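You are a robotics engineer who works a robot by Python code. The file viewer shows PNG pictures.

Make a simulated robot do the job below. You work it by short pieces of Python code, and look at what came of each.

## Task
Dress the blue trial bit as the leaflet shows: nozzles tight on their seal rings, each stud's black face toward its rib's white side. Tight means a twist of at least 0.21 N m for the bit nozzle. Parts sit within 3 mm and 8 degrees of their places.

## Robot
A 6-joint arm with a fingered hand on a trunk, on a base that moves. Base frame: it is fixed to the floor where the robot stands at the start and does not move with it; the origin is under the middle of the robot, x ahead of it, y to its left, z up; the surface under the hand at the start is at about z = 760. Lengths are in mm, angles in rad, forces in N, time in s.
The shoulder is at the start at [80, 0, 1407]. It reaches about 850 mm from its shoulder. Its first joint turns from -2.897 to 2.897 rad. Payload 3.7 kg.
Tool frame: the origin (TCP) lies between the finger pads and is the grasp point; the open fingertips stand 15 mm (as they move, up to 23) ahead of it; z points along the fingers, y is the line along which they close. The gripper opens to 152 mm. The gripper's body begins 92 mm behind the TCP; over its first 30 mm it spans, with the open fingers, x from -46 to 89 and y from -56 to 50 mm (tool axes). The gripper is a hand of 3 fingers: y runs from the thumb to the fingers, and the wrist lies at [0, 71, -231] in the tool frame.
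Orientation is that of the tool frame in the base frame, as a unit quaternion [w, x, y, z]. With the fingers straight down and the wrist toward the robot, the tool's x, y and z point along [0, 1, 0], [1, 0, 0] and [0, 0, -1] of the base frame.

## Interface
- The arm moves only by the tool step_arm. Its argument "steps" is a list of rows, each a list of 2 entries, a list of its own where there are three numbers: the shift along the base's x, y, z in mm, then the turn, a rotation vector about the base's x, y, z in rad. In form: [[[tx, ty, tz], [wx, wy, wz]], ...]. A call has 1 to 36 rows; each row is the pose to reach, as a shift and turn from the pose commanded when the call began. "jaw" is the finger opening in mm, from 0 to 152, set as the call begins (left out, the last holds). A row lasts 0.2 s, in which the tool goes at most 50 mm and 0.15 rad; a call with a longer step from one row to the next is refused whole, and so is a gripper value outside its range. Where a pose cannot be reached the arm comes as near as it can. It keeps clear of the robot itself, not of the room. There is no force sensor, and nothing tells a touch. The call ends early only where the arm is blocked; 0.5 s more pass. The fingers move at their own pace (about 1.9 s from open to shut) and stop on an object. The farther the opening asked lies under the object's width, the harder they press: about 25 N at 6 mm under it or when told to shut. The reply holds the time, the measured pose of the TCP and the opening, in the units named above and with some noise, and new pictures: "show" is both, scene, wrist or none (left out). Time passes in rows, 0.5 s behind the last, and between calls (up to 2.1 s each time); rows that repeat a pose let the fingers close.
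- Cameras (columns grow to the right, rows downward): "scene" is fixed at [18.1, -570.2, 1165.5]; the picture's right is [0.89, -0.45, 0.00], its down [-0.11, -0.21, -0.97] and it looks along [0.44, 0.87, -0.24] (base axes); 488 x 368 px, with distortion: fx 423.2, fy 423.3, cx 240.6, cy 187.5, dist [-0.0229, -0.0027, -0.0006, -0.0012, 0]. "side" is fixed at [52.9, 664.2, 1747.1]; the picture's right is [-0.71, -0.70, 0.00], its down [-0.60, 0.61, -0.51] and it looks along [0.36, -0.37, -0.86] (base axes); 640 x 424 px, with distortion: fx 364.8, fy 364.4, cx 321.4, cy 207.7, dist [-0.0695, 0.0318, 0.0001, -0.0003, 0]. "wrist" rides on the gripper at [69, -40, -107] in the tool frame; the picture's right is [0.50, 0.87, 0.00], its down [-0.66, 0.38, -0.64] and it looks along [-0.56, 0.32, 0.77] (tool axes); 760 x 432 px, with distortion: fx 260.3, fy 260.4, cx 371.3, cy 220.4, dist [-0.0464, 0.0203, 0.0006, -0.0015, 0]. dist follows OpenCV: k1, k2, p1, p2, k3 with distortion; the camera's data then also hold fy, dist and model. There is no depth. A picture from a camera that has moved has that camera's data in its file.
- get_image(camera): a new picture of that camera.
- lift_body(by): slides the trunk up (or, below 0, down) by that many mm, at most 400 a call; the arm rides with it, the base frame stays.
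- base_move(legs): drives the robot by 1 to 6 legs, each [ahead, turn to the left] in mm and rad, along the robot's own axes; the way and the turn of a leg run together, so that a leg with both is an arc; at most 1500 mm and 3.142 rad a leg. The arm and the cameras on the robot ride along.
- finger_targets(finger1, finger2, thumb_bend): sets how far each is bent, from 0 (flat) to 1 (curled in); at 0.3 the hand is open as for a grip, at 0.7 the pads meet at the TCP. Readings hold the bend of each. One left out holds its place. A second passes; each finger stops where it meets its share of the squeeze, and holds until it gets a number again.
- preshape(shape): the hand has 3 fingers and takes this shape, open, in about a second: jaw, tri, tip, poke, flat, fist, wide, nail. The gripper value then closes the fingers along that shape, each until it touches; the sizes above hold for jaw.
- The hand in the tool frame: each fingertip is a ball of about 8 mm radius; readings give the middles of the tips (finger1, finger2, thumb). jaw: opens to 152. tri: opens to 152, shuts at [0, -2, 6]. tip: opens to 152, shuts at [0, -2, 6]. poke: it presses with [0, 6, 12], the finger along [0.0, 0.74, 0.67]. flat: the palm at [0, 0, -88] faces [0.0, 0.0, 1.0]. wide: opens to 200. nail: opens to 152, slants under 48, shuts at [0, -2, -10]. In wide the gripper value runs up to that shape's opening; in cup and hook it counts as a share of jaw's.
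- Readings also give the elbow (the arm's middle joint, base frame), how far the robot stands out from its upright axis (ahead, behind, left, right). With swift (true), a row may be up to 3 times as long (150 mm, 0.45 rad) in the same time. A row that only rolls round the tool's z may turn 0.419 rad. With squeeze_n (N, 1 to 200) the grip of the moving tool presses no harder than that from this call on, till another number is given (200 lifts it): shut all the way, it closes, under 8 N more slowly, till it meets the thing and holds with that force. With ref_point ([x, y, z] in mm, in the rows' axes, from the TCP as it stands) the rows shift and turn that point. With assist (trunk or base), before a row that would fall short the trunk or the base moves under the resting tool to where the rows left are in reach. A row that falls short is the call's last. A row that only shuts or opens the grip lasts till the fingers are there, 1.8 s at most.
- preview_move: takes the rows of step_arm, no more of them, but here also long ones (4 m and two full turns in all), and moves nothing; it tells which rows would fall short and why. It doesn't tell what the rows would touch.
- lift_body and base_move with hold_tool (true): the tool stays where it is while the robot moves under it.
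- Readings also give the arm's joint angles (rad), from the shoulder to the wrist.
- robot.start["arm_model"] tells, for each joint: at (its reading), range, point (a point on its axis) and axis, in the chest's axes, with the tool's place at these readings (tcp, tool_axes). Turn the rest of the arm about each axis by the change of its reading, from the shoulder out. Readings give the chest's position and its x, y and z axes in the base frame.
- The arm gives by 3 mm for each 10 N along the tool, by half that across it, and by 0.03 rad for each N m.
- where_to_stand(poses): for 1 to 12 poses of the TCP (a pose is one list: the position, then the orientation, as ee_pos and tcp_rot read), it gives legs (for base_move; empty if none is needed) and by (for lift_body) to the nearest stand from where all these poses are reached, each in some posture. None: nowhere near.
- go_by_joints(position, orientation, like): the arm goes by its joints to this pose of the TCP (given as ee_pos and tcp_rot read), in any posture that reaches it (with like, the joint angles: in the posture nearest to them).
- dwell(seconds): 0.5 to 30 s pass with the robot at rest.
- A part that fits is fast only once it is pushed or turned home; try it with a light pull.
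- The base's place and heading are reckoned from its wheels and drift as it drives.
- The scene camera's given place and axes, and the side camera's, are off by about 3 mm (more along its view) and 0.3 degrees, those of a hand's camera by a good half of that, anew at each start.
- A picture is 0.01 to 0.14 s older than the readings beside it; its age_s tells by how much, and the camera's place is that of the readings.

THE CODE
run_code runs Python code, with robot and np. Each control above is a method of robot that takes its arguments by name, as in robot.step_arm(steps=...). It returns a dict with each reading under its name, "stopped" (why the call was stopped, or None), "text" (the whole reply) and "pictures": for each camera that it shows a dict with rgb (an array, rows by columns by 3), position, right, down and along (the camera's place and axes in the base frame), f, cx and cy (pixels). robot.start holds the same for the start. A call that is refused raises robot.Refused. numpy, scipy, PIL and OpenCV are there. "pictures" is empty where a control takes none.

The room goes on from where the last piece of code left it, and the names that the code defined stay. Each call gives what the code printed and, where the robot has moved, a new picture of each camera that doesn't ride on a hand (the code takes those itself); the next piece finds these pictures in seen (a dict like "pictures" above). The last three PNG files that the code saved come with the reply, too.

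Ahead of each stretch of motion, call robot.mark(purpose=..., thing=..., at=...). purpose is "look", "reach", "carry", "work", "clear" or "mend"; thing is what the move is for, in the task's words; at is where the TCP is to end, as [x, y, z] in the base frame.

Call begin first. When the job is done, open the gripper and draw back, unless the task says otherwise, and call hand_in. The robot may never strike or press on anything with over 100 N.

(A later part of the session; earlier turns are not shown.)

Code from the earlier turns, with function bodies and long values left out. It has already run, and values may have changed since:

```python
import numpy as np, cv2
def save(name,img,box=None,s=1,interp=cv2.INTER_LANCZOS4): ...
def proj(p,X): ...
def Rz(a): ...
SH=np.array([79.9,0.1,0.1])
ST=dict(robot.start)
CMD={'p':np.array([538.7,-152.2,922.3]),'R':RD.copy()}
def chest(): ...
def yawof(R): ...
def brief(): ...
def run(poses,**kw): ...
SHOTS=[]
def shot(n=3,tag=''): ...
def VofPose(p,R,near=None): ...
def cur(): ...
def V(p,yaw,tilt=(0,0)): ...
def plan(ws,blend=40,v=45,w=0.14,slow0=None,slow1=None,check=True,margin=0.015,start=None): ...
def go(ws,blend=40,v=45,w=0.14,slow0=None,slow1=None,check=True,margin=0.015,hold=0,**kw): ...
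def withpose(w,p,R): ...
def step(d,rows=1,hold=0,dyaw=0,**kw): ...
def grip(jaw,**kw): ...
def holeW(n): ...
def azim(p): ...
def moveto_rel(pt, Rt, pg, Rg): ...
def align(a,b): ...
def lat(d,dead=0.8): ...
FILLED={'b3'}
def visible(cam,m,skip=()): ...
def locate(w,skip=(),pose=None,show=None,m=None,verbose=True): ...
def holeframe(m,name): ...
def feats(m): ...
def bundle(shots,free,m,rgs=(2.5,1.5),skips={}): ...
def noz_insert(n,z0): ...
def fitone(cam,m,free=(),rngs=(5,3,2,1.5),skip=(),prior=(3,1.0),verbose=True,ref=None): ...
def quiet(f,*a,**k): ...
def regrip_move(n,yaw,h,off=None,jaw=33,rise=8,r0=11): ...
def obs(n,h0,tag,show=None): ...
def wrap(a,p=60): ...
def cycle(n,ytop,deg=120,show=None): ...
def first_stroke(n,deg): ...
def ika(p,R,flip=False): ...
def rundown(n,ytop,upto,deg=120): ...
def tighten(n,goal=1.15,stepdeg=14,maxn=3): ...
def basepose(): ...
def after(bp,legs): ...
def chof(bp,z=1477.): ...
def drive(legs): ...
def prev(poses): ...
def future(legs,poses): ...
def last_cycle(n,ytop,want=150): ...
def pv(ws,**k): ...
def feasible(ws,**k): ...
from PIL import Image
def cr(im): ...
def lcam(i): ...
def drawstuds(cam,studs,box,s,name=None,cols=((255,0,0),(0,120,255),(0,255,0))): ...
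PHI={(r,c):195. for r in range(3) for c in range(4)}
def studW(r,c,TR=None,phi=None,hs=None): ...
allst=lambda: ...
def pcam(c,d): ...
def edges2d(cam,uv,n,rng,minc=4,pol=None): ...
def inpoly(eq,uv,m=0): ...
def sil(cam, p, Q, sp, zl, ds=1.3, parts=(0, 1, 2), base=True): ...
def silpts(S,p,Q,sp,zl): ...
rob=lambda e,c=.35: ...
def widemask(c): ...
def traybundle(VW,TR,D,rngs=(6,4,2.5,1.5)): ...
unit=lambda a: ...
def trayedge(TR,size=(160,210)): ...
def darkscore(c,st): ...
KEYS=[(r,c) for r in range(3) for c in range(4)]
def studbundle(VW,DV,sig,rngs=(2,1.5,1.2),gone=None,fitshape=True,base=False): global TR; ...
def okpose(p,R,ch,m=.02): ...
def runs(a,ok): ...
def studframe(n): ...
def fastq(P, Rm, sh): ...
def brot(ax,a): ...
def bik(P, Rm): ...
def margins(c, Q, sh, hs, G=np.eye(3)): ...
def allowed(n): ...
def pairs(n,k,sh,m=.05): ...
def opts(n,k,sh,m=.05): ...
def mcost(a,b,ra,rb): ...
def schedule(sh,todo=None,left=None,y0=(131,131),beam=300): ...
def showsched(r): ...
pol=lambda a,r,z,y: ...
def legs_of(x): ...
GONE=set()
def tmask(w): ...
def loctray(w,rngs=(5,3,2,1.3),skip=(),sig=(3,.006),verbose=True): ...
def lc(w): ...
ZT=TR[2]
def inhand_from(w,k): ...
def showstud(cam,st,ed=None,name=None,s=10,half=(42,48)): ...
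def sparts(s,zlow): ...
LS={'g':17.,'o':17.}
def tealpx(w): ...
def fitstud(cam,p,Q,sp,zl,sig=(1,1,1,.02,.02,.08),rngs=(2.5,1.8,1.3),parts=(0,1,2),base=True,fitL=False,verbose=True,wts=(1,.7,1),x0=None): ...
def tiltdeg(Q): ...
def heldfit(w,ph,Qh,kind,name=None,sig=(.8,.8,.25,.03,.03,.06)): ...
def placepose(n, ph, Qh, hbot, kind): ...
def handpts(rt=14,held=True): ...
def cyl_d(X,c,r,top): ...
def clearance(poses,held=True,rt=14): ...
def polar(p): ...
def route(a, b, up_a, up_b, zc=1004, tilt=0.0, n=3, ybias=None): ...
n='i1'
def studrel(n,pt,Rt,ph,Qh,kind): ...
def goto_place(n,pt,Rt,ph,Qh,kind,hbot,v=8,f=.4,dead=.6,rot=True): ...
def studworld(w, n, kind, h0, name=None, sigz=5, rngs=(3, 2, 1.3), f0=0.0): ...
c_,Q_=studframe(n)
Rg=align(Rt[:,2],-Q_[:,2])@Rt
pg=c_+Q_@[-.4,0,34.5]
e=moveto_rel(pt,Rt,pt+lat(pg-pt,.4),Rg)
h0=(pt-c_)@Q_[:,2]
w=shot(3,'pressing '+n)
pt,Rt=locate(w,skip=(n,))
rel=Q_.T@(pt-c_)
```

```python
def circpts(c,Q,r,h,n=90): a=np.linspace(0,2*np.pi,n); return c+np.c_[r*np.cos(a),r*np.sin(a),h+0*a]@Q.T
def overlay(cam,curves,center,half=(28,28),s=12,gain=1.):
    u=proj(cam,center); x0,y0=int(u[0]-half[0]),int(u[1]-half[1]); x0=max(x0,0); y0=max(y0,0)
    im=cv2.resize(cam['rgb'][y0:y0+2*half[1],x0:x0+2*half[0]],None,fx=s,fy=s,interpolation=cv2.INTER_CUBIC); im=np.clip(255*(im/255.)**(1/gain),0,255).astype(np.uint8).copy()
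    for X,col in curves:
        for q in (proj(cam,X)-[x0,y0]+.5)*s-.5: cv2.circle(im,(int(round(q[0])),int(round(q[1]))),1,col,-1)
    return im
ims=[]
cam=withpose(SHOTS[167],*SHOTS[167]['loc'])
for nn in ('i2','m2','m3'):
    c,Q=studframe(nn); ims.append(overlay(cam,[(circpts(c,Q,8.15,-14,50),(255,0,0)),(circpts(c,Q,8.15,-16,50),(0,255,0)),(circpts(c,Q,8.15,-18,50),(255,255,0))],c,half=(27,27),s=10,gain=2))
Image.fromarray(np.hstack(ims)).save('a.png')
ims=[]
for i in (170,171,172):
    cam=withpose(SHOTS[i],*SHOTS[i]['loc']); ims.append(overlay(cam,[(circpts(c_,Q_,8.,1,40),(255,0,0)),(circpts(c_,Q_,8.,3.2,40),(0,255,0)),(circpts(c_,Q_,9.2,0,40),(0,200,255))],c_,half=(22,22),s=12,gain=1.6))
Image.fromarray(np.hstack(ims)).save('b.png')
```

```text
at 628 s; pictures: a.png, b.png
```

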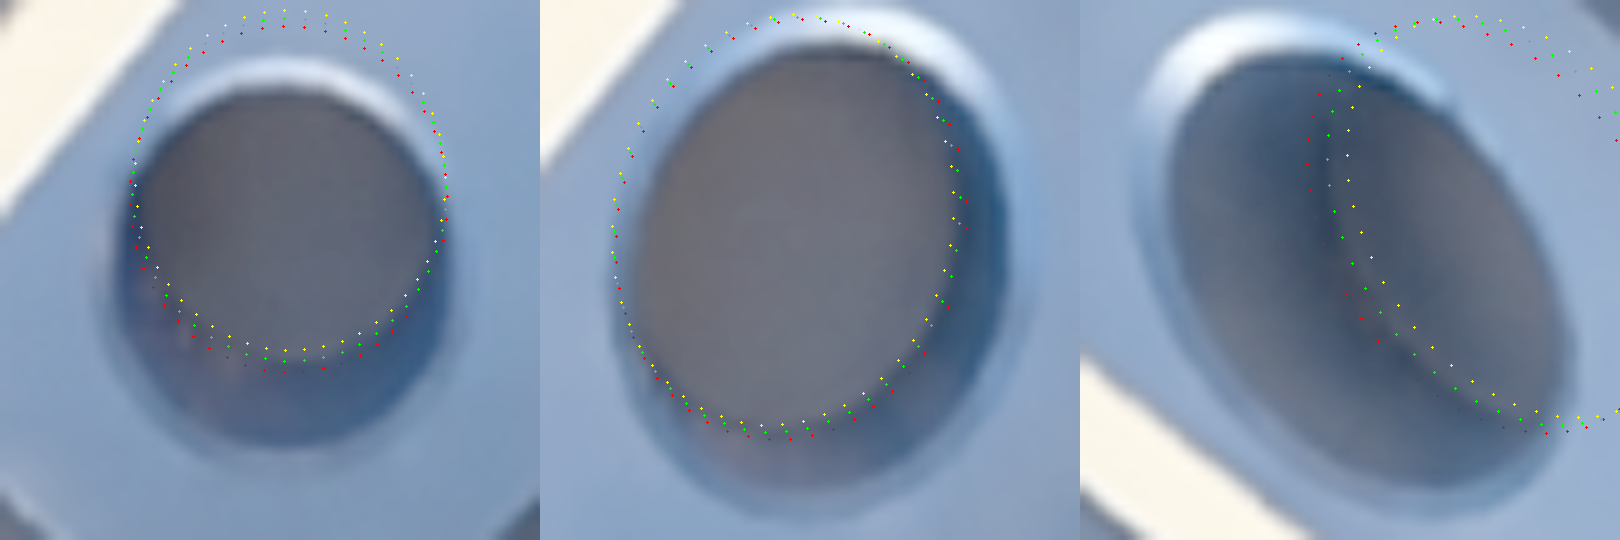

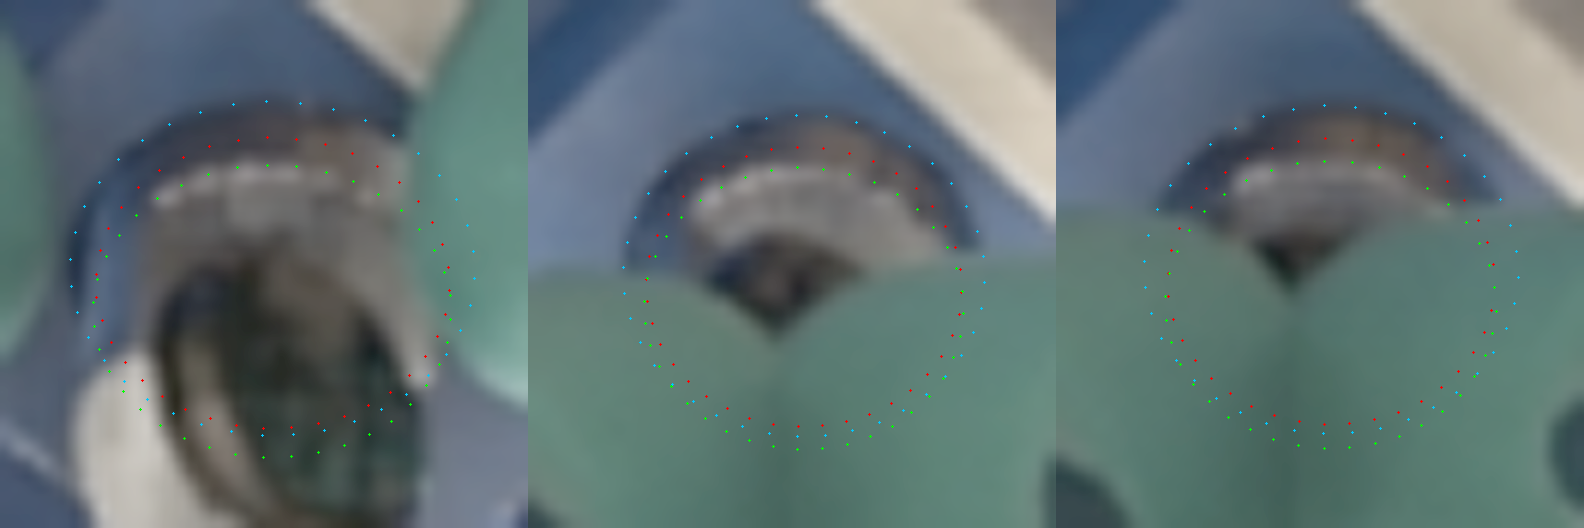

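```python
cam=lc(SHOTS[166]); p,Q,sp,zl=studW(0,1); c=p+[0,0,zl]
im1=overlay(cam,[(circpts(c,np.eye(3),8.7,0,50),(0,200,255)),(circpts(c,np.eye(3),8.7,-6,50),(255,0,0)),(circpts(c,np.eye(3),8.7,-8,50),(0,255,0)),(circpts(c,np.eye(3),8.7,-10,50),(255,255,0))],c,half=(20,20),s=20,gain=1.3)
im2=overlay(cam,[],c,half=(20,20),s=20,gain=1.3)
Image.fromarray(np.hstack([im1,im2])).save('a.png')
# the leaflet's part pictures
save('b.png',SHOTS[167]['rgb'],(0,160,200,290),8)
```

```text
at 628 s; pictures: a.png, b.png
```

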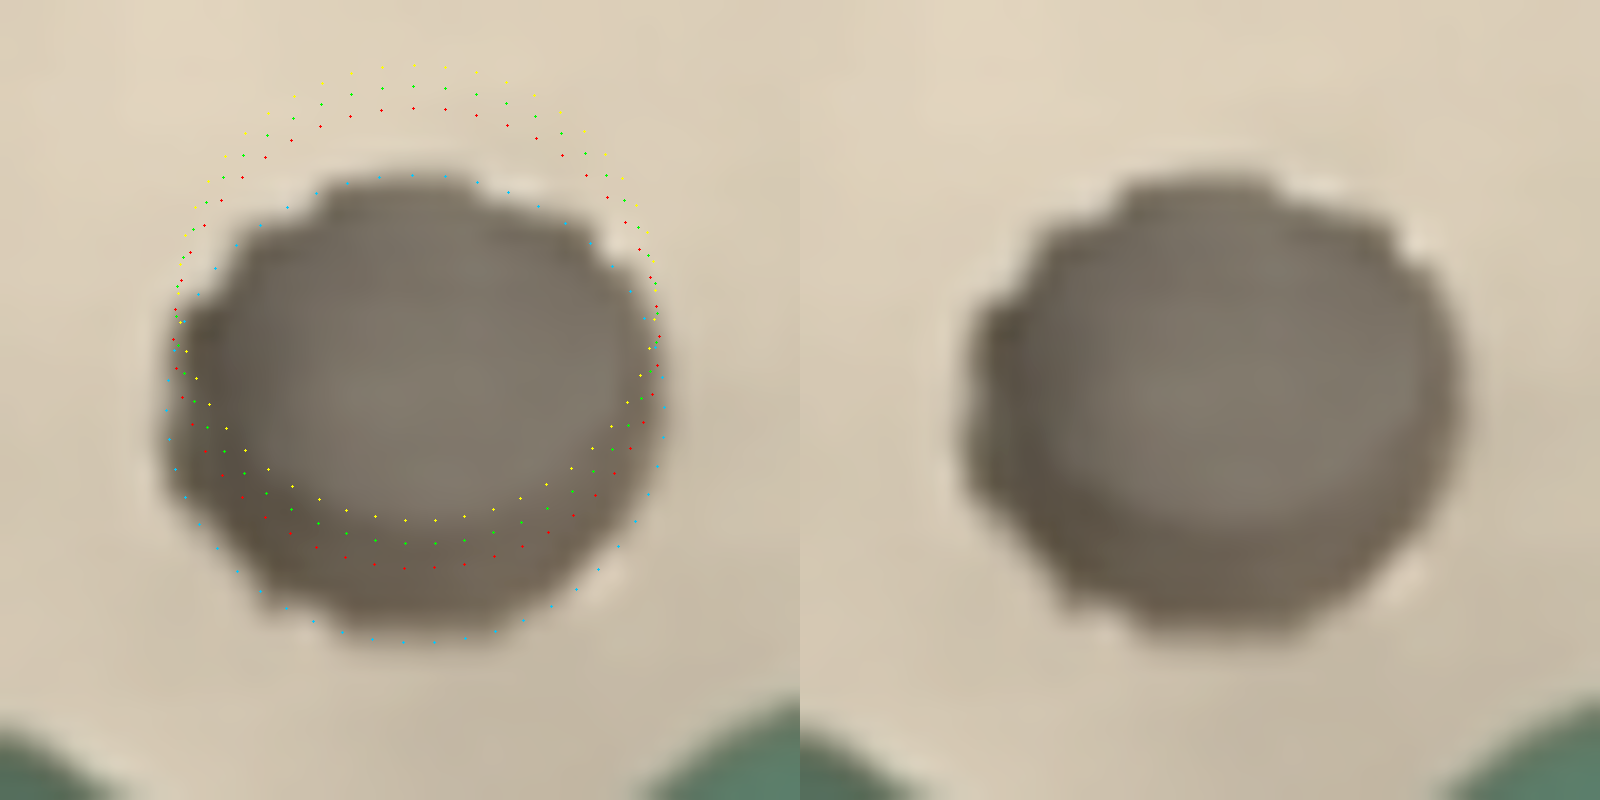

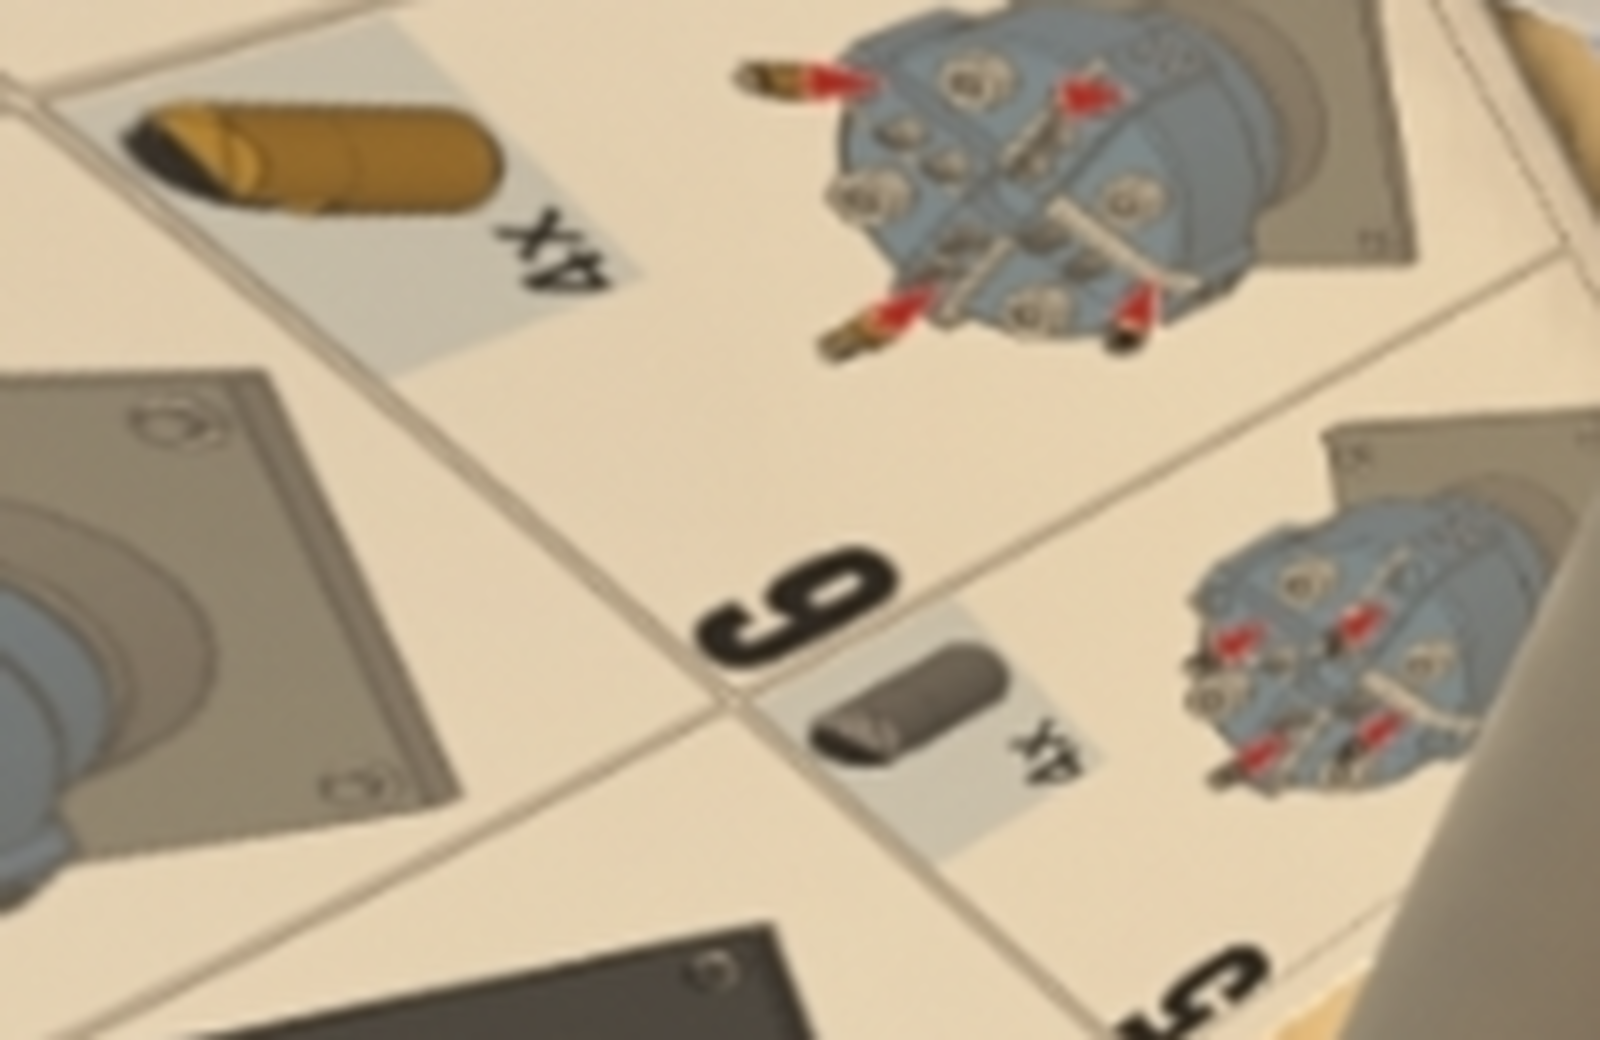

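```python
robot.mark(purpose='work',thing='first grey stud',at=[float(x) for x in (holeW(n)[0]+[0,0,17]).round()])
step([0,0,9],rows=2)
w=shot(2,'after press'); pt,Rt=locate(w,skip=(n,)); d=c_+Q_@[0,0,15]-pt; print(Q_.T@(pt-c_))
e=cur()+np.r_[lat(d,.4),0,0,0]; poses,end=plan([e],v=9)
run([(CMD['p'].copy(),CMD['R'].copy())]+poses,jaw=24); brief()
w=shot(3,'round head'); pt,Rt=locate(w,skip=(n,)); print(Q_.T@(pt-c_)); h,f,im1=studworld(w,n,'g',[3])
grip(0,squeeze_n=4)
w=shot(3,'head gripped'); pt,Rt=locate(w,skip=(n,)); print(Q_.T@(pt-c_)); h,f,im2=studworld(w,n,'g',[3])
step([0,0,2.5],rows=2)
w=shot(3,'light pull'); pt,Rt=locate(w,skip=(n,)); print(Q_.T@(pt-c_),ST['fingertips']); h,f,im3=studworld(w,n,'g',[3,5.5])
Image.fromarray(np.hstack([im1,im2,im3])).save('a.png')
```

```text
t 628.7 p [481.9 282.8 982.3] yaw 163.7 z [-0.002, 0.006, -1.0] d [1.2  1.97 0.47] w 0.1 q [-0.604, 0.091, 0.0, 1.892, -0.707, -1.792, -1.943] stop None chest [212.3, -31.1, 1478.2]
shot 173 after press
fit n 270 mad 0.096 inl 0.96 vs readings [-3.18  4.79  0.4 ] [-0.3  0.2 -4.5]
[-1.46  0.62 32.23]
t 630.7 p [480.7 280.3 965.1] yaw 163.7 z [0.001, 0.006, -1.0] d [0.95 0.18 0.49] w 23.5 q [-0.607, 0.073, 0.0, 1.845, -0.7, -1.745, -1.899] stop None chest [212.2, -31.0, 1478.3]
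shot 174 round head
fit n 292 mad 0.108 inl 0.98 vs readings [-3.67  4.84 -0.15] [ 0.3  0.7 -3.1]
[ 0.35 -0.55 14.96]
  i1: shoulder 3.18 over the mouth, side [0.01 0.09] facing off -2.5 tilt [-0.1  0.2] score 77/111
t 631.8 p [480.6 280.2 965.4] yaw 163.7 z [0.001, 0.006, -1.0] d [0.85 0.08 0.79] w 11.3 q [-0.607, 0.075, 0.0, 1.847, -0.7, -1.747, -1.899] stop None chest [212.1, -31.1, 1478.3]
tips [[10.1, 6.2, 6.2], [-14.2, 8.0, 6.1], [-0.2, -15.1, 6.2]] [0.68, 0.66, 0.67]
shot 175 head gripped
fit n 231 mad 0.096 inl 0.97 vs readings [-3.62  4.91 -0.19] [-0.1  0.7 -3.5]
[ 0.4  -0.58 15.18]
  i1: shoulder 2.97 over the mouth, side [ 0.11 -0.1 ] facing off -2.5 tilt [0.2 0.5] score 57/88
t 632.5 p [480.9 281.6 968.7] yaw 163.7 z [-0.002, 0.006, -1.0] d [1.15 1.48 1.59] w 11.4 q [-0.607, 0.075, 0.0, 1.852, -0.7, -1.751, -1.902] stop None chest [212.4, -30.8, 1478.3]
shot 176 light pull
fit n 256 mad 0.083 inl 0.95 vs readings [-3.68  4.94 -0.93] [-0.9 -0.5 -3.5]
[ 0.3  -0.59 16.52] [[9.1, 5.4, 5.2], [-13.4, 7.8, 6.0], [0.3, -14.0, 6.4]]
  i1: shoulder 3.97 over the mouth, side [ 0.32 -0.31] facing off -6.0 tilt [0.5 0.9] score 51/79
at 633 s; pictures: scene, side, a.png
```

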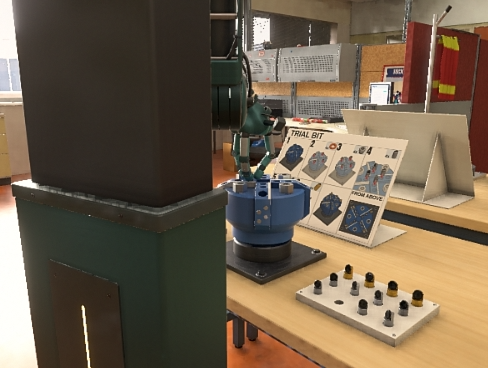

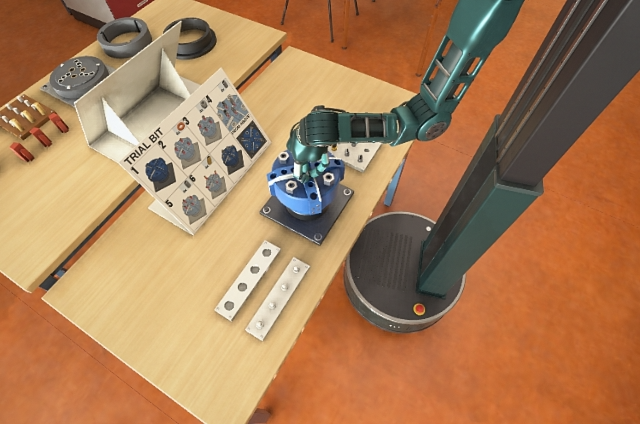

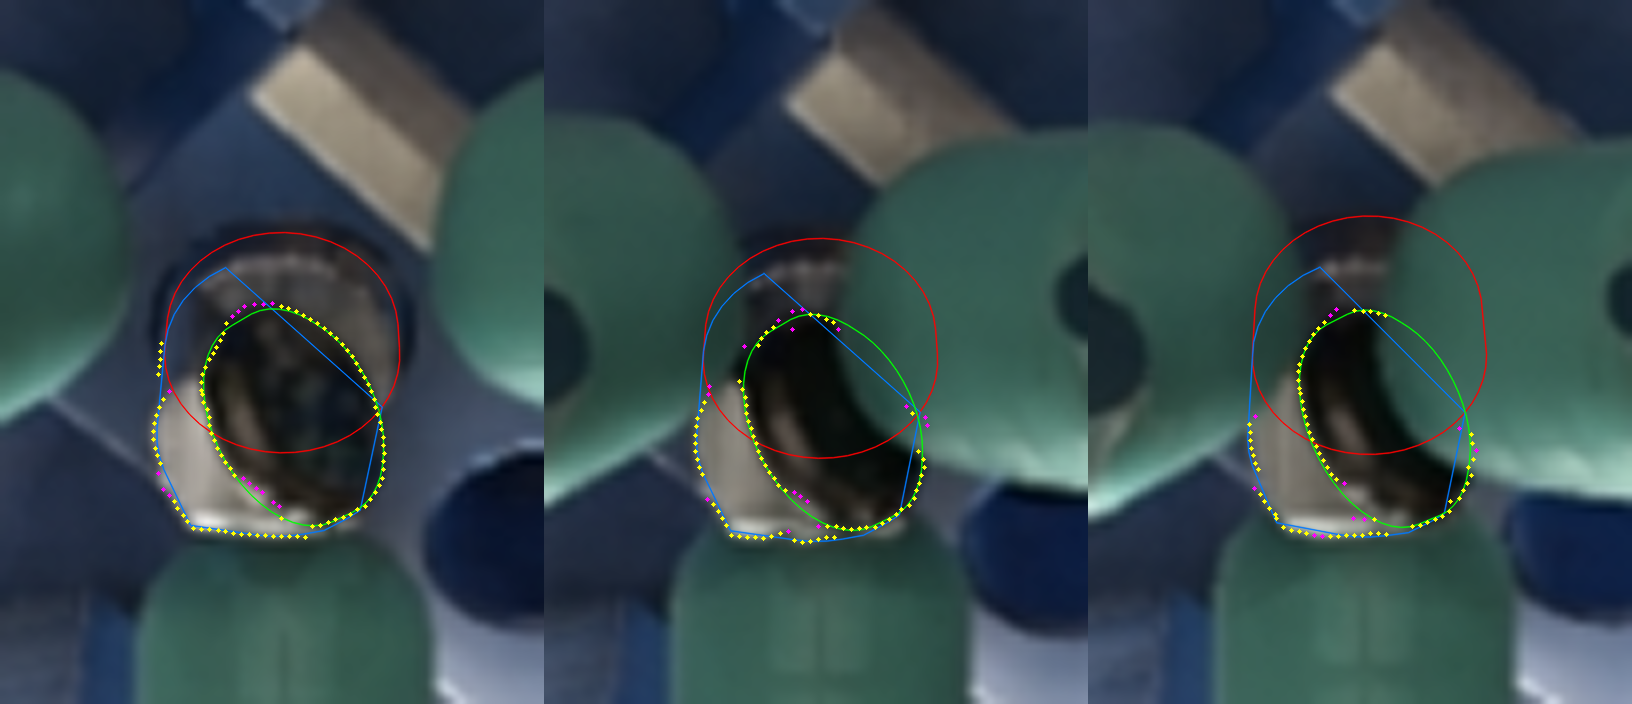

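```python
step([0,0,2.0],rows=2,dyaw=4)
w=shot(3,'light pull 2'); pt,Rt=locate(w,skip=(n,)); print(Q_.T@(pt-c_),ST['fingertips']); h,f,im4=studworld(w,n,'g',[3,4.5,6])
Image.fromarray(np.hstack([im2,im3,im4])).save('a.png')
```

```text
t 633.3 p [479.7 281.  970. ] yaw 167.9 z [0.006, 0.002, -1.0] d [-0.05  0.88  0.89] w 11.3 q [-0.611, 0.063, 0.0, 1.871, -0.693, -1.714, -1.962] stop None chest [212.3, -31.1, 1478.3]
shot 177 light pull 2
fit n 248 mad 0.086 inl 0.96 vs readings [-2.95  5.52 -0.63] [-0.9  0.1 -3.7]
[-0.01 -0.69 18.81] [[9.1, 5.4, 5.2], [-13.4, 7.8, 6.0], [0.3, -14.0, 6.4]]
  i1: shoulder 6.49 over the mouth, side [ 0.22 -0.22] facing off -2.3 tilt [0.4 0.8] score 48/84
at 633 s; pictures: scene, side, a.png
```

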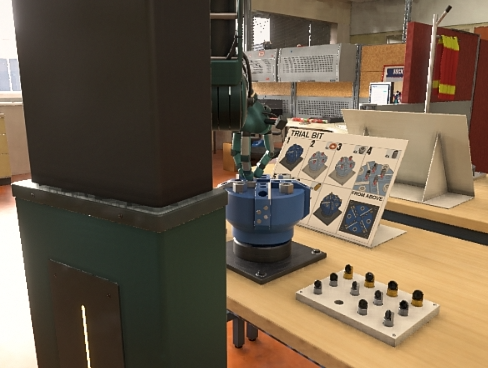

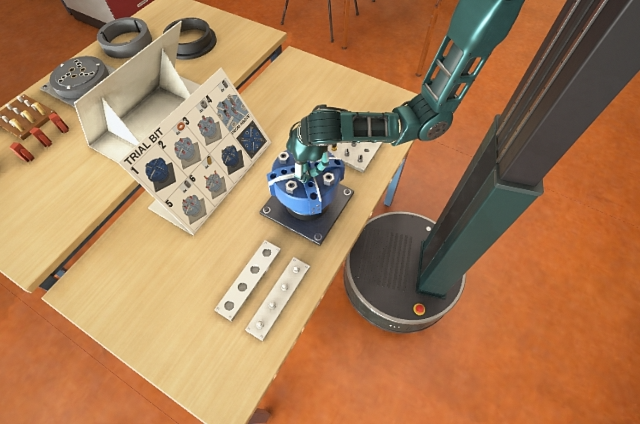

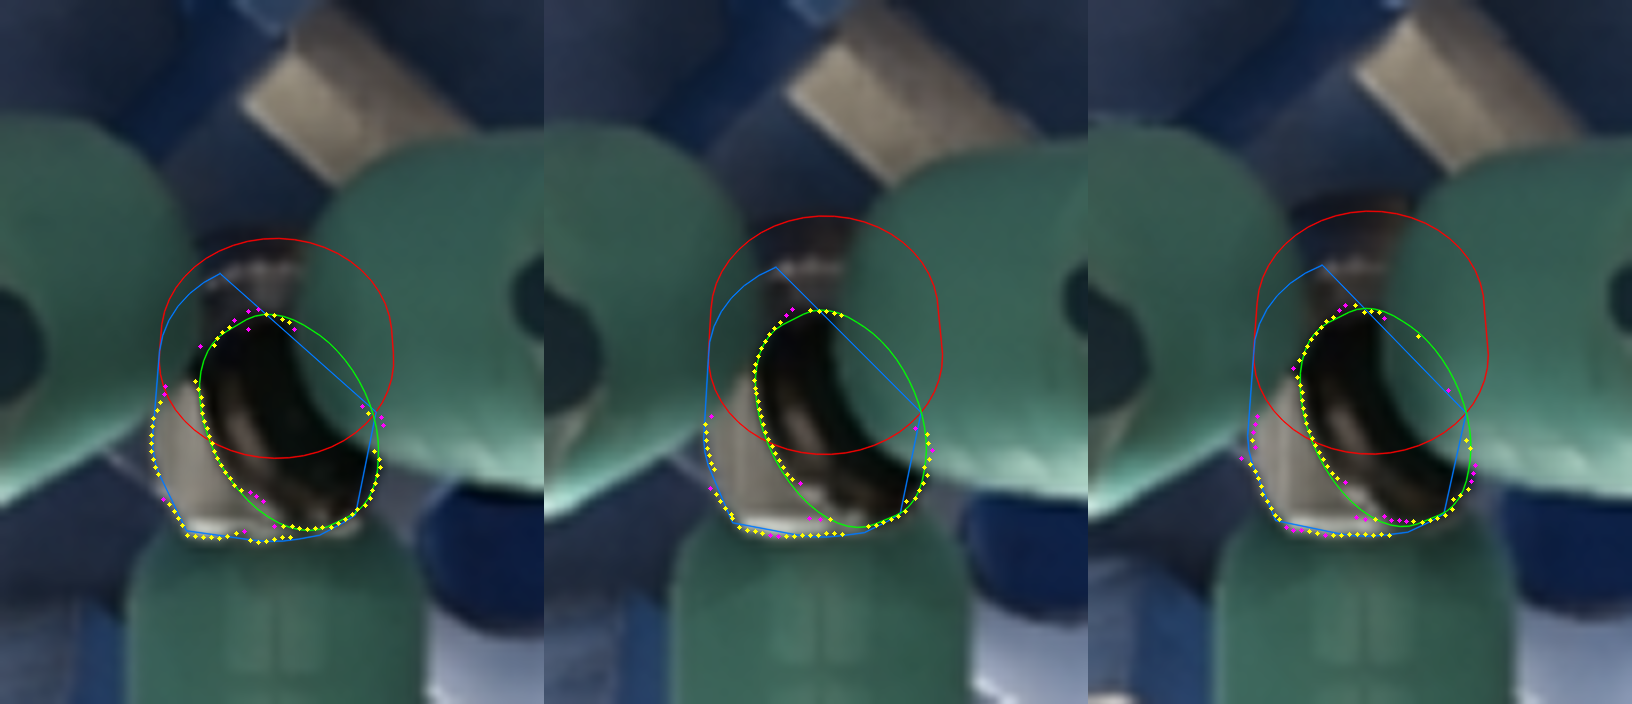

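```python
robot.mark(purpose='carry',thing='first grey stud',at=[float(x) for x in (holeW(n)[0]+[0,0,15]).round()])
step([0,0,-4.0],rows=2,dyaw=1.5)
grip(25)
w=shot(3,'stud set '+n); pt,Rt=locate(w,skip=(n,)); print(Q_.T@(pt-c_)); h,f,im=studworld(w,n,'g',[3,5],'a.png')
```

```text
t 634.1 p [479.7 281.2 966.2] yaw 169.3 z [0.005, 0.004, -1.0] d [-0.05  1.08  1.09] w 11.3 q [-0.607, 0.056, 0.0, 1.869, -0.684, -1.693, -1.974] stop None chest [212.2, -30.8, 1478.3]
t 635.3 p [479.7 280.9 966.4] yaw 169.3 z [0.006, 0.002, -1.0] d [-0.05  0.78  1.29] w 24.4 q [-0.607, 0.056, 0.0, 1.869, -0.684, -1.693, -1.974] stop None chest [212.2, -31.0, 1478.3]
tips [[17.3, 10.3, 5.9], [-17.7, 10.6, 7.1], [-0.2, -21.0, 6.2]] [0.64, 0.63, 0.64]
shot 178 stud set i1
fit n 286 mad 0.096 inl 0.98 vs readings [-2.63  5.31 -0.2 ] [ 0.3 -0.1 -4.2]
[ 0.65 -0.36 15.92]
  i1: shoulder 3.50 over the mouth, side [-0.15  0.17] facing off 2.6 tilt [-0.3  0.1] score 81/109
at 635 s; pictures: scene, side, a.png
```

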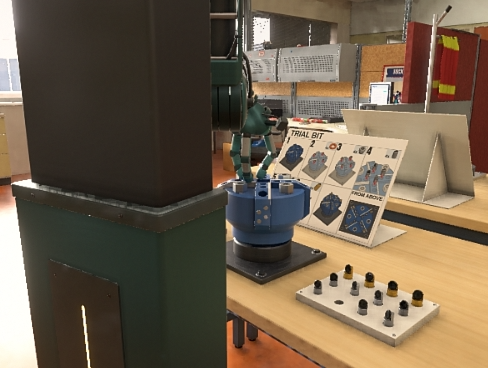

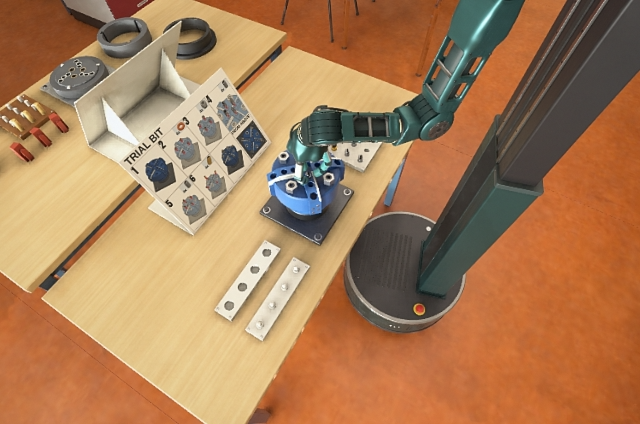

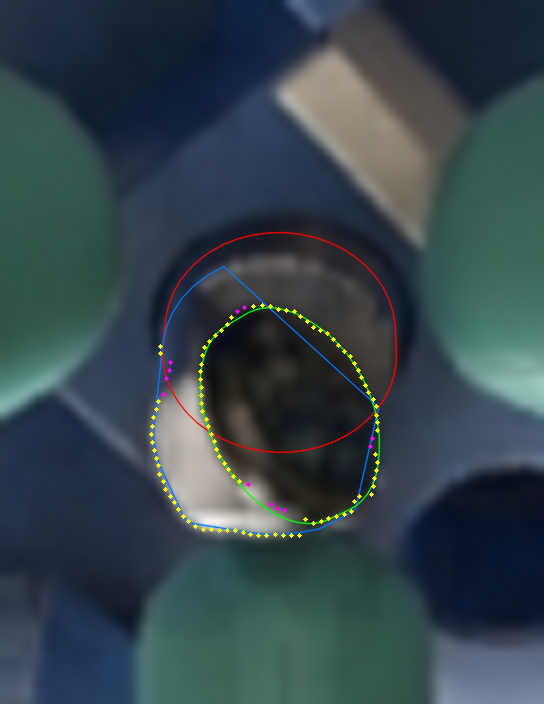

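```python
FILLED.add('i1') if isinstance(FILLED,set) else FILLED.append('i1')
DRIFT=np.array([-3.2,5.0,0]); DONE={'i1':(0,1)}; JAW={'g':24,'o':27}; kind_of=lambda k:'o' if k[0]==2 else 'g'
def shoulder(): return chest()[0]+chest()[1]@SH
def resched(beam=400):
    c=cur(); az=azim(c[:3])[0]; todo=[g+str(j) for g in 'imo' for j in range(4) if g+str(j) not in DONE]
    r=schedule(shoulder()+DRIFT,todo,[q for q in KEYS if q not in GONE],y0=(c[3],c[3]-az),beam=beam); showsched(r); return r
def best_route(a,b,up_a,up_b,held,blend,**kw):
    for tilt in (0,.12,.2,.28,.36,.45,.55):
        for yb in (None,.6,1.6,.3,2.6):
            ws=route(a,b,up_a,up_b,tilt=tilt,ybias=yb)
            try: poses,_=plan(ws,blend=blend,margin=.02,**kw)
            except AssertionError as ex: continue
            cl=clearance(poses,held,14 if held else 21); print('  route tilt',tilt,'bias',yb,'rows',len(poses),'\n  bit',cl[:,0].round().astype(int).tolist(),'\n  tray',cl[:,1].round().astype(int).tolist())
            return ws,poses
    raise RuntimeError('no route')
def reach(k,yaw,dry=False):
    pk=studW(*k)[0]; b=V(np.r_[pk[:2],ZT+47]-DRIFT,yaw); a=cur(); up=-CMD['R'][:,2]*40
    kw=dict(blend=[14,70,70,25],slow0=(20,15),slow1=(20,18)); ws,poses=best_route(a,b,up,[0,0,35],False,**kw)
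    if dry: print(prev(poses[:36])); return ws
    robot.mark(purpose='reach',thing=('gold' if k[0]==2 else 'grey')+' stud',at=[float(x) for x in np.r_[b[:2],ZT+15].round()])
    go(ws,margin=.02,**kw); w=shot(3,'over stud %s'%(k,)); pt,Rt=loctray(w); return w
def seestud(w,k):
    p,Q,sp,zl=studW(*k); c=lc(w); st,ed=fitstud(c,p,Q,sp,zl,sig=(.5,.5,.15,.004,.004,.08),base=False)
    PHI[k]=float(np.degrees(np.arctan2(st[1][1,0],st[1][0,0]))%360); print('  facing',round(PHI[k],1)); return st,showstud(c,st,ed,s=8,half=(34,44))
def take(k,w,psi):
    kind=kind_of(k); st,im0=seestud(w,k); pt,Rt=w['loc']; pk=st[0]
    dy=(PHI[k]+psi-yawof(Rt)+180)%360-180; dy=0 if abs(dy)<3 else dy
    d=lat(np.r_[pk[:2],ZT+15.6]-pt,.4); c=cur(); kw=dict(jaw=JAW[kind]) if abs(ST['grip_width']-JAW[kind])>2.5 else {}
    go([c+np.r_[d[:2],d[2]*.4,dy*.7,0,0],c+np.r_[d,dy,0,0]],blend=5,v=14,**kw)
    w=shot(2,'at stud %s'%(k,)); pt,Rt=loctray(w); off=pt-np.r_[pk[:2],ZT]; print('  tcp over tray',off)
    assert np.hypot(*off[:2])<2.2 and 13.5<off[2]<17.2,'off'
    st,im1=seestud(w,k); grip(0,squeeze_n=16)
    w=shot(3,'gripped %s'%(k,)); pt,Rt=loctray(w,skip=(k,)); p,Q,sp,zl=studW(*k); c=lc(w)
    # it pivots about its foot in the tray hole
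    foot=np.r_[st[0][:2],p[2]-LS[kind]]; st2,ed=fitstud(c,foot+[0,0,LS[kind]],Q,sp,zl,sig=(.7,.7,.15,.02,.02,.05),base=False,parts=(1,2))
    H={'k':k,'kind':kind,'ph':Rt.T@(st2[0]-pt),'Qh':Rt.T@st2[1]}; print('  in hand',H['ph'],H['Qh'][:,2].round(3))
    Image.fromarray(np.hstack([im0,im1,showstud(c,st2,ed,s=8,half=(34,44))])).save('a.png'); return H
def carry(n,H,yawp,dry=False,hbot=6.5):
    pg,Rg=placepose(n,H['ph'],H['Qh'],hbot,H['kind']); b=VofPose(pg-DRIFT,Rg,yawp); z=studframe(n)[1][:,2]
    kw=dict(blend=[14,70,70,16],slow0=(12,9),slow1=(22,14)); ws,poses=best_route(cur(),b,[0,0,48],z*28,True,**kw)
    if dry: print(prev(poses[:36])); return ws
    robot.mark(purpose='carry',thing=('gold' if H['kind']=='o' else 'grey')+' stud',at=[float(x) for x in (b[:3]-z*13).round()])
    go(ws,margin=.02,**kw); GONE.add(H['k']); return look_place(n,H)
def look_place(n,H):
    w=shot(3,'stud over '+n); pt,Rt=locate(w,skip=(n,))
    H['ph'],H['Qh'],im=heldfit(w,H['ph'],H['Qh'],H['kind'],'b.png',sig=(.6,.6,.25,.025,.025,.05))
    H['rel']=studrel(n,pt,Rt,H['ph'],H['Qh'],H['kind']); H['w']=w; return w
def setin(n,H,htcp=15.0,bias=0.):
    w=H['w']; pt,Rt=w['loc']; kind=H['kind']; ph,Qh=H['ph'],H['Qh']@Rz(np.radians(-bias)); assert w['q']>.85
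    hb=htcp-(ph+Qh@[0,0,-LS[kind]])[2]; bot,rv=H['rel']
    if np.hypot(*bot[:2])>2.6:
        goto_place(n,pt,Rt,ph,Qh,kind,3.6); w=shot(2,'mouth '+n); pt,Rt=locate(w,skip=(n,)); bot,rv=studrel(n,pt,Rt,ph,Qh,kind)
    goto_place(n,pt,Rt,ph,Qh,kind,hb,v=5,f=min(.4,max(.15,(bot[2]-2.5)/(bot[2]-hb))),dead=.4)
    w=shot(2,'stud in '+n); pt,Rt=locate(w,skip=(n,)); bot,rv=studrel(n,pt,Rt,ph,Qh,kind); h,f,im1=studworld(w,n,kind,[bot[2]+LS[kind]])
    assert h<13.2 and w['q']>.8,'not in'
    grip(JAW[kind]); w=shot(3,'stud let go '+n); pt,Rt=locate(w,skip=(n,)); h,f,im2=studworld(w,n,kind,[3,6,10])
    Image.fromarray(np.hstack([im1,im2])).save('c.png'); FILLED.add(n); DONE[n]=H['k']; return h,f
print(type(FILLED),FILLED); r=resched(); n,k,o=r[5][0]; ws=reach(k,o[1],dry=True); print(np.round(ws,2))
```

```text
<class 'set'> {'b1', 'i1', 'b3', 'b0', 'b2'}
cost 2436
i2 (1, 0) psi 240 yaw 98 -> 209  rel 91 -> 162  margin 0.23
i0 (1, 1) psi 5 yaw 166 -> 154  rel 169 -> 105  margin 0.17
i3 (1, 3) psi 240 yaw 74 -> -61  rel 95 -> -104  margin 0.14
m1 (0, 0) psi 75 yaw -91 -> -46  rel -96 -> -104  margin 0.12
m3 (0, 3) psi 210 yaw 9 -> -91  rel 35 -> -130  margin 0.09
m0 (1, 2) psi 95 yaw -91 -> -116  rel -79 -> -166  margin 0.14
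m2 (0, 2) psi 325 yaw -176 -> -66  rel -159 -> -112  margin 0.16
o1 (2, 2) psi 85 yaw -73 -> -36  rel -64 -> -100  margin 0.14
o3 (2, 0) psi 180 yaw -5 -> -121  rel -14 -> -155  margin 0.10
o2 (2, 3) psi 330 yaw -172 -> -61  rel -155 -> -105  margin 0.25
o0 (2, 1) psi 100 yaw -68 -> -111  rel -67 -> -162  margin 0.16
  route tilt 0 bias None rows 15 
  bit [-4, 13, 23, 23, 23, 25, 27, 29, 30, 35, 50, 54, 52, 52, 52] 
  tray [269, 280, 269, 241, 215, 192, 173, 155, 137, 115, 88, 59, 31, 12, 3]
every row is in reach
[[ 479.64  280.18 1005.1   169.18   -0.     -0.  ]
 [ 524.13  113.73 1005.1   149.19   -0.     -0.  ]
 [ 537.47   63.79  949.19  121.36   -0.     -0.  ]
 [ 543.19   42.39  857.97   97.8     0.      0.  ]
 [ 543.19   42.39  822.97   97.8     0.      0.  ]]
at 635 s; pictures: scene, side
```

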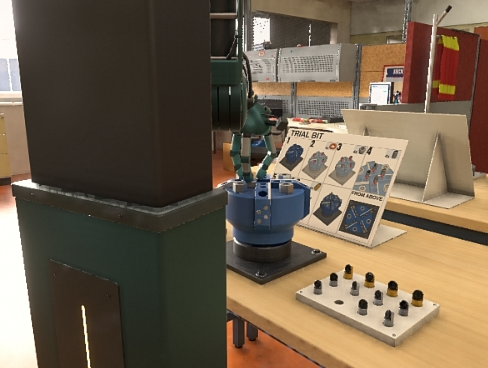

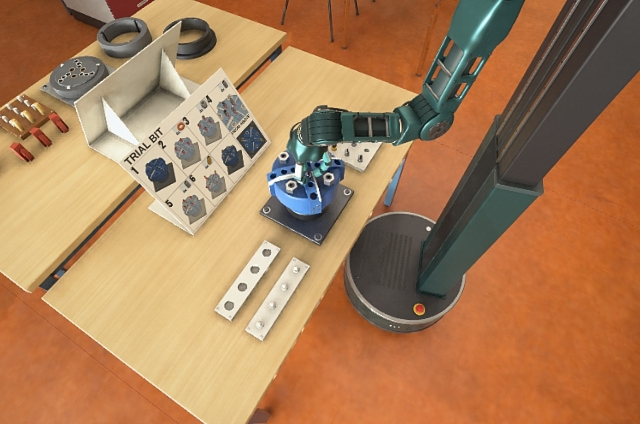

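```python
def reach(k,yaw,dry=False):
    pk=studW(*k)[0]; b=V(np.r_[pk[:2],ZT+47]-DRIFT,yaw); a=cur(); up=-CMD['R'][:,2]*42
    kw=dict(blend=[14,70,70,25],slow0=(24,13),slow1=(20,18)); ws,poses=best_route(a,b,up,[0,0,35],False,**kw)
    if dry: print(prev(poses[:36])); return ws
    robot.mark(purpose='reach',thing=('gold' if k[0]==2 else 'grey')+' stud',at=[float(x) for x in np.r_[b[:2],ZT+15].round()])
    go(ws,margin=.02,**kw); w=shot(3,'over stud %s'%(k,)); pt,Rt=loctray(w); return w
w=reach(k,o[1]); H=take(k,w,o[0]); ws=carry(n,H,o[2],dry=True)
```

```text
route tilt 0 bias None rows 15 
  bit [-4, 9, 25, 25, 25, 29, 27, 29, 30, 33, 48, 54, 52, 52, 52] 
  tray [269, 278, 280, 253, 225, 201, 180, 161, 142, 120, 93, 62, 32, 13, 3]
t 638.8 p [542.4  45.5 822.3] yaw 97.8 z [0.002, 0.002, -1.0] d [-0.79  3.11 -0.67] w 24.1 q [0.143, -0.042, 0.0, 1.433, -0.67, -1.595, -1.257] stop None chest [212.3, -31.0, 1478.3]
shot 179 over stud (1, 0)
tray fit n 673 mad 0.20 inl 0.82 vs readings [-2.83  3.65  0.04] [-0.7  1.2 -3.2]
stud fit n [16 50 64] mad 0.23 shift [ 0.04  0.04 -0.02] turn deg [-0.   0.  -0.9] 
  facing 216.9
t 640.0 p [543.6  42.8 792.6] yaw 97.8 z [0.0, 0.0, -1.0] d [0.16 2.09 0.68] w 24.1 q [0.152, -0.002, 0.0, 1.265, -0.674, -1.491, -1.185] stop None chest [212.4, -31.1, 1478.3]
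shot 180 at stud (1, 0)
tray fit n 680 mad 0.20 inl 0.81 vs readings [-1.81  4.16 -0.42] [-1.3 -0.1 -4. ]
  tcp over tray [ 1.76  0.42 16.17]
stud fit n [22 63 81] mad 0.25 shift [0.03 0.01 0.02] turn deg [-0.   0.  -0.8] 
  facing 216.1
t 641.1 p [543.1  42.7 792.4] yaw 97.8 z [0.0, 0.0, -1.0] d [-0.34  1.99  0.48] w 11.8 q [0.152, -0.002, 0.0, 1.265, -0.674, -1.491, -1.183] stop None chest [212.5, -31.0, 1478.3]
tips [[11.5, 7.0, 5.5], [-11.8, 6.8, 6.3], [0.7, -12.2, 5.6]] [0.67, 0.67, 0.67]
shot 181 gripped (1, 0)
tray fit n 640 mad 0.20 inl 0.84 vs readings [-1.9   4.12 -0.43] [-1.5  0.2 -3.9]
stud fit n [ 0 56 80] mad 0.29 shift [-0.08  0.3   0.01] turn deg [-0.1  0.9  2.6] 
  in hand [ 1.09 -0.36  4.96] [ 0.01 -0.01 -1.  ]
  route tilt 0 bias None rows 20 
  bit [53, 53, 53, 51, 53, 44, 33, 25, 26, 27, 30, 30, 27, 19, 20, 13, 13, 7, -6, -15] 
  tray [-10, -10, 7, 31, 53, 74, 94, 111, 127, 141, 155, 167, 180, 194, 210, 228, 245, 249, 240, 234]
every row is in reach
at 641 s; pictures: scene, side, a.png
```

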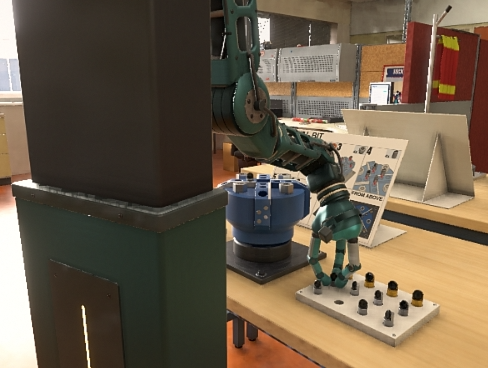

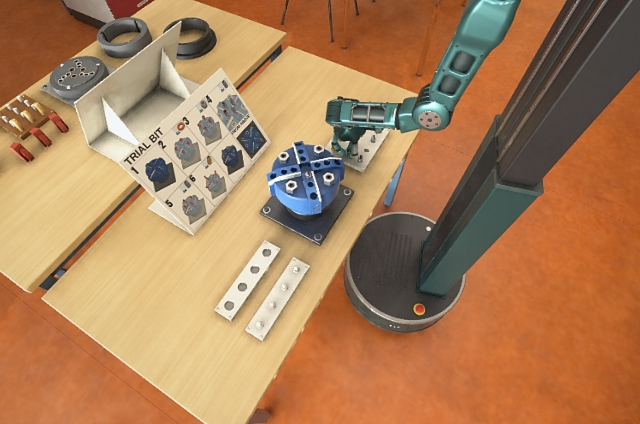

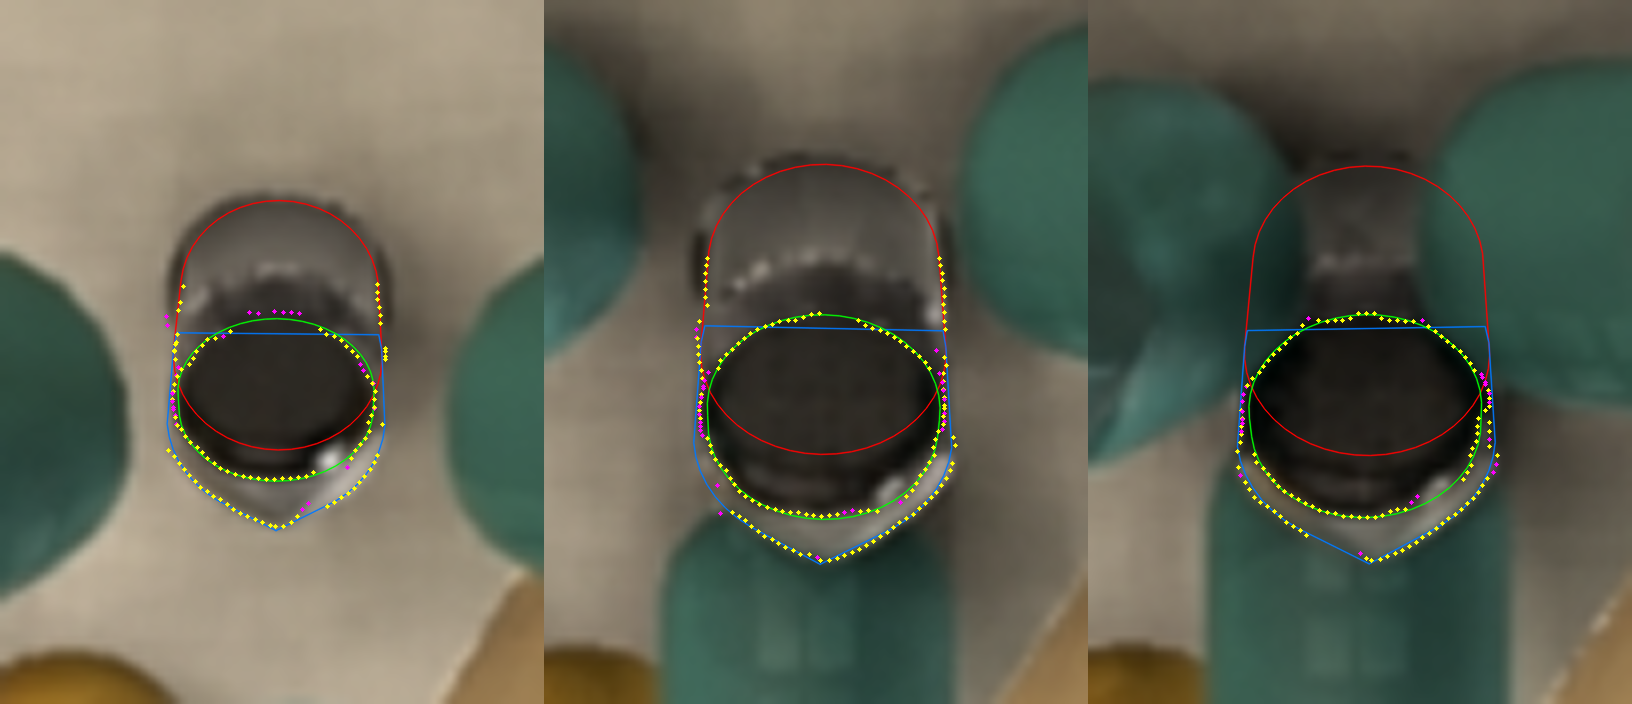

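```python
w=carry(n,H,o[2])
h,f,im=studworld(w,'i1','g',[3],'a.png')
```

```text
route tilt 0 bias None rows 20 
  bit [53, 53, 53, 51, 53, 44, 33, 25, 26, 27, 30, 30, 27, 19, 20, 13, 13, 7, -6, -15] 
  tray [-10, -10, 7, 31, 53, 74, 94, 111, 127, 141, 155, 167, 180, 194, 210, 228, 245, 249, 240, 234]
t 645.6 p [489.3 239.3 980.5] yaw -151.7 z [0.01, -0.003, -1.0] d [0.13 0.65 2.11] w 11.8 q [-0.403, -0.131, 0.0, 2.124, -0.298, -1.351, -2.73] stop None chest [212.2, -31.0, 1478.3]
shot 182 stud over i2
fit n 245 mad 0.098 inl 0.97 vs readings [-3.23  4.12 -0.31] [-1.2  0.8 -2.6]
stud fit n [23 56 81] mad 0.36 shift [0.19 0.13 0.09] turn deg [ 0.5 -4.   1.6] 
  held: shoulder [ 1.18 -0.57  4.87] bottom [ 1.92 -1.15 21.85] axis [-0.04  0.03 -1.  ] psi 32.7
  stud end in hole frame [ 0.45 -0.34  7.9 ] tilt [ 0.4 -3.7] facing off 1.6 tcp h 29.7
  i1: shoulder 3.34 over the mouth, side [-0.14  0.04] facing off 2.5 tilt [-0.1 -0. ] score 27/48
at 646 s; pictures: scene, side, b.png, a.png
```

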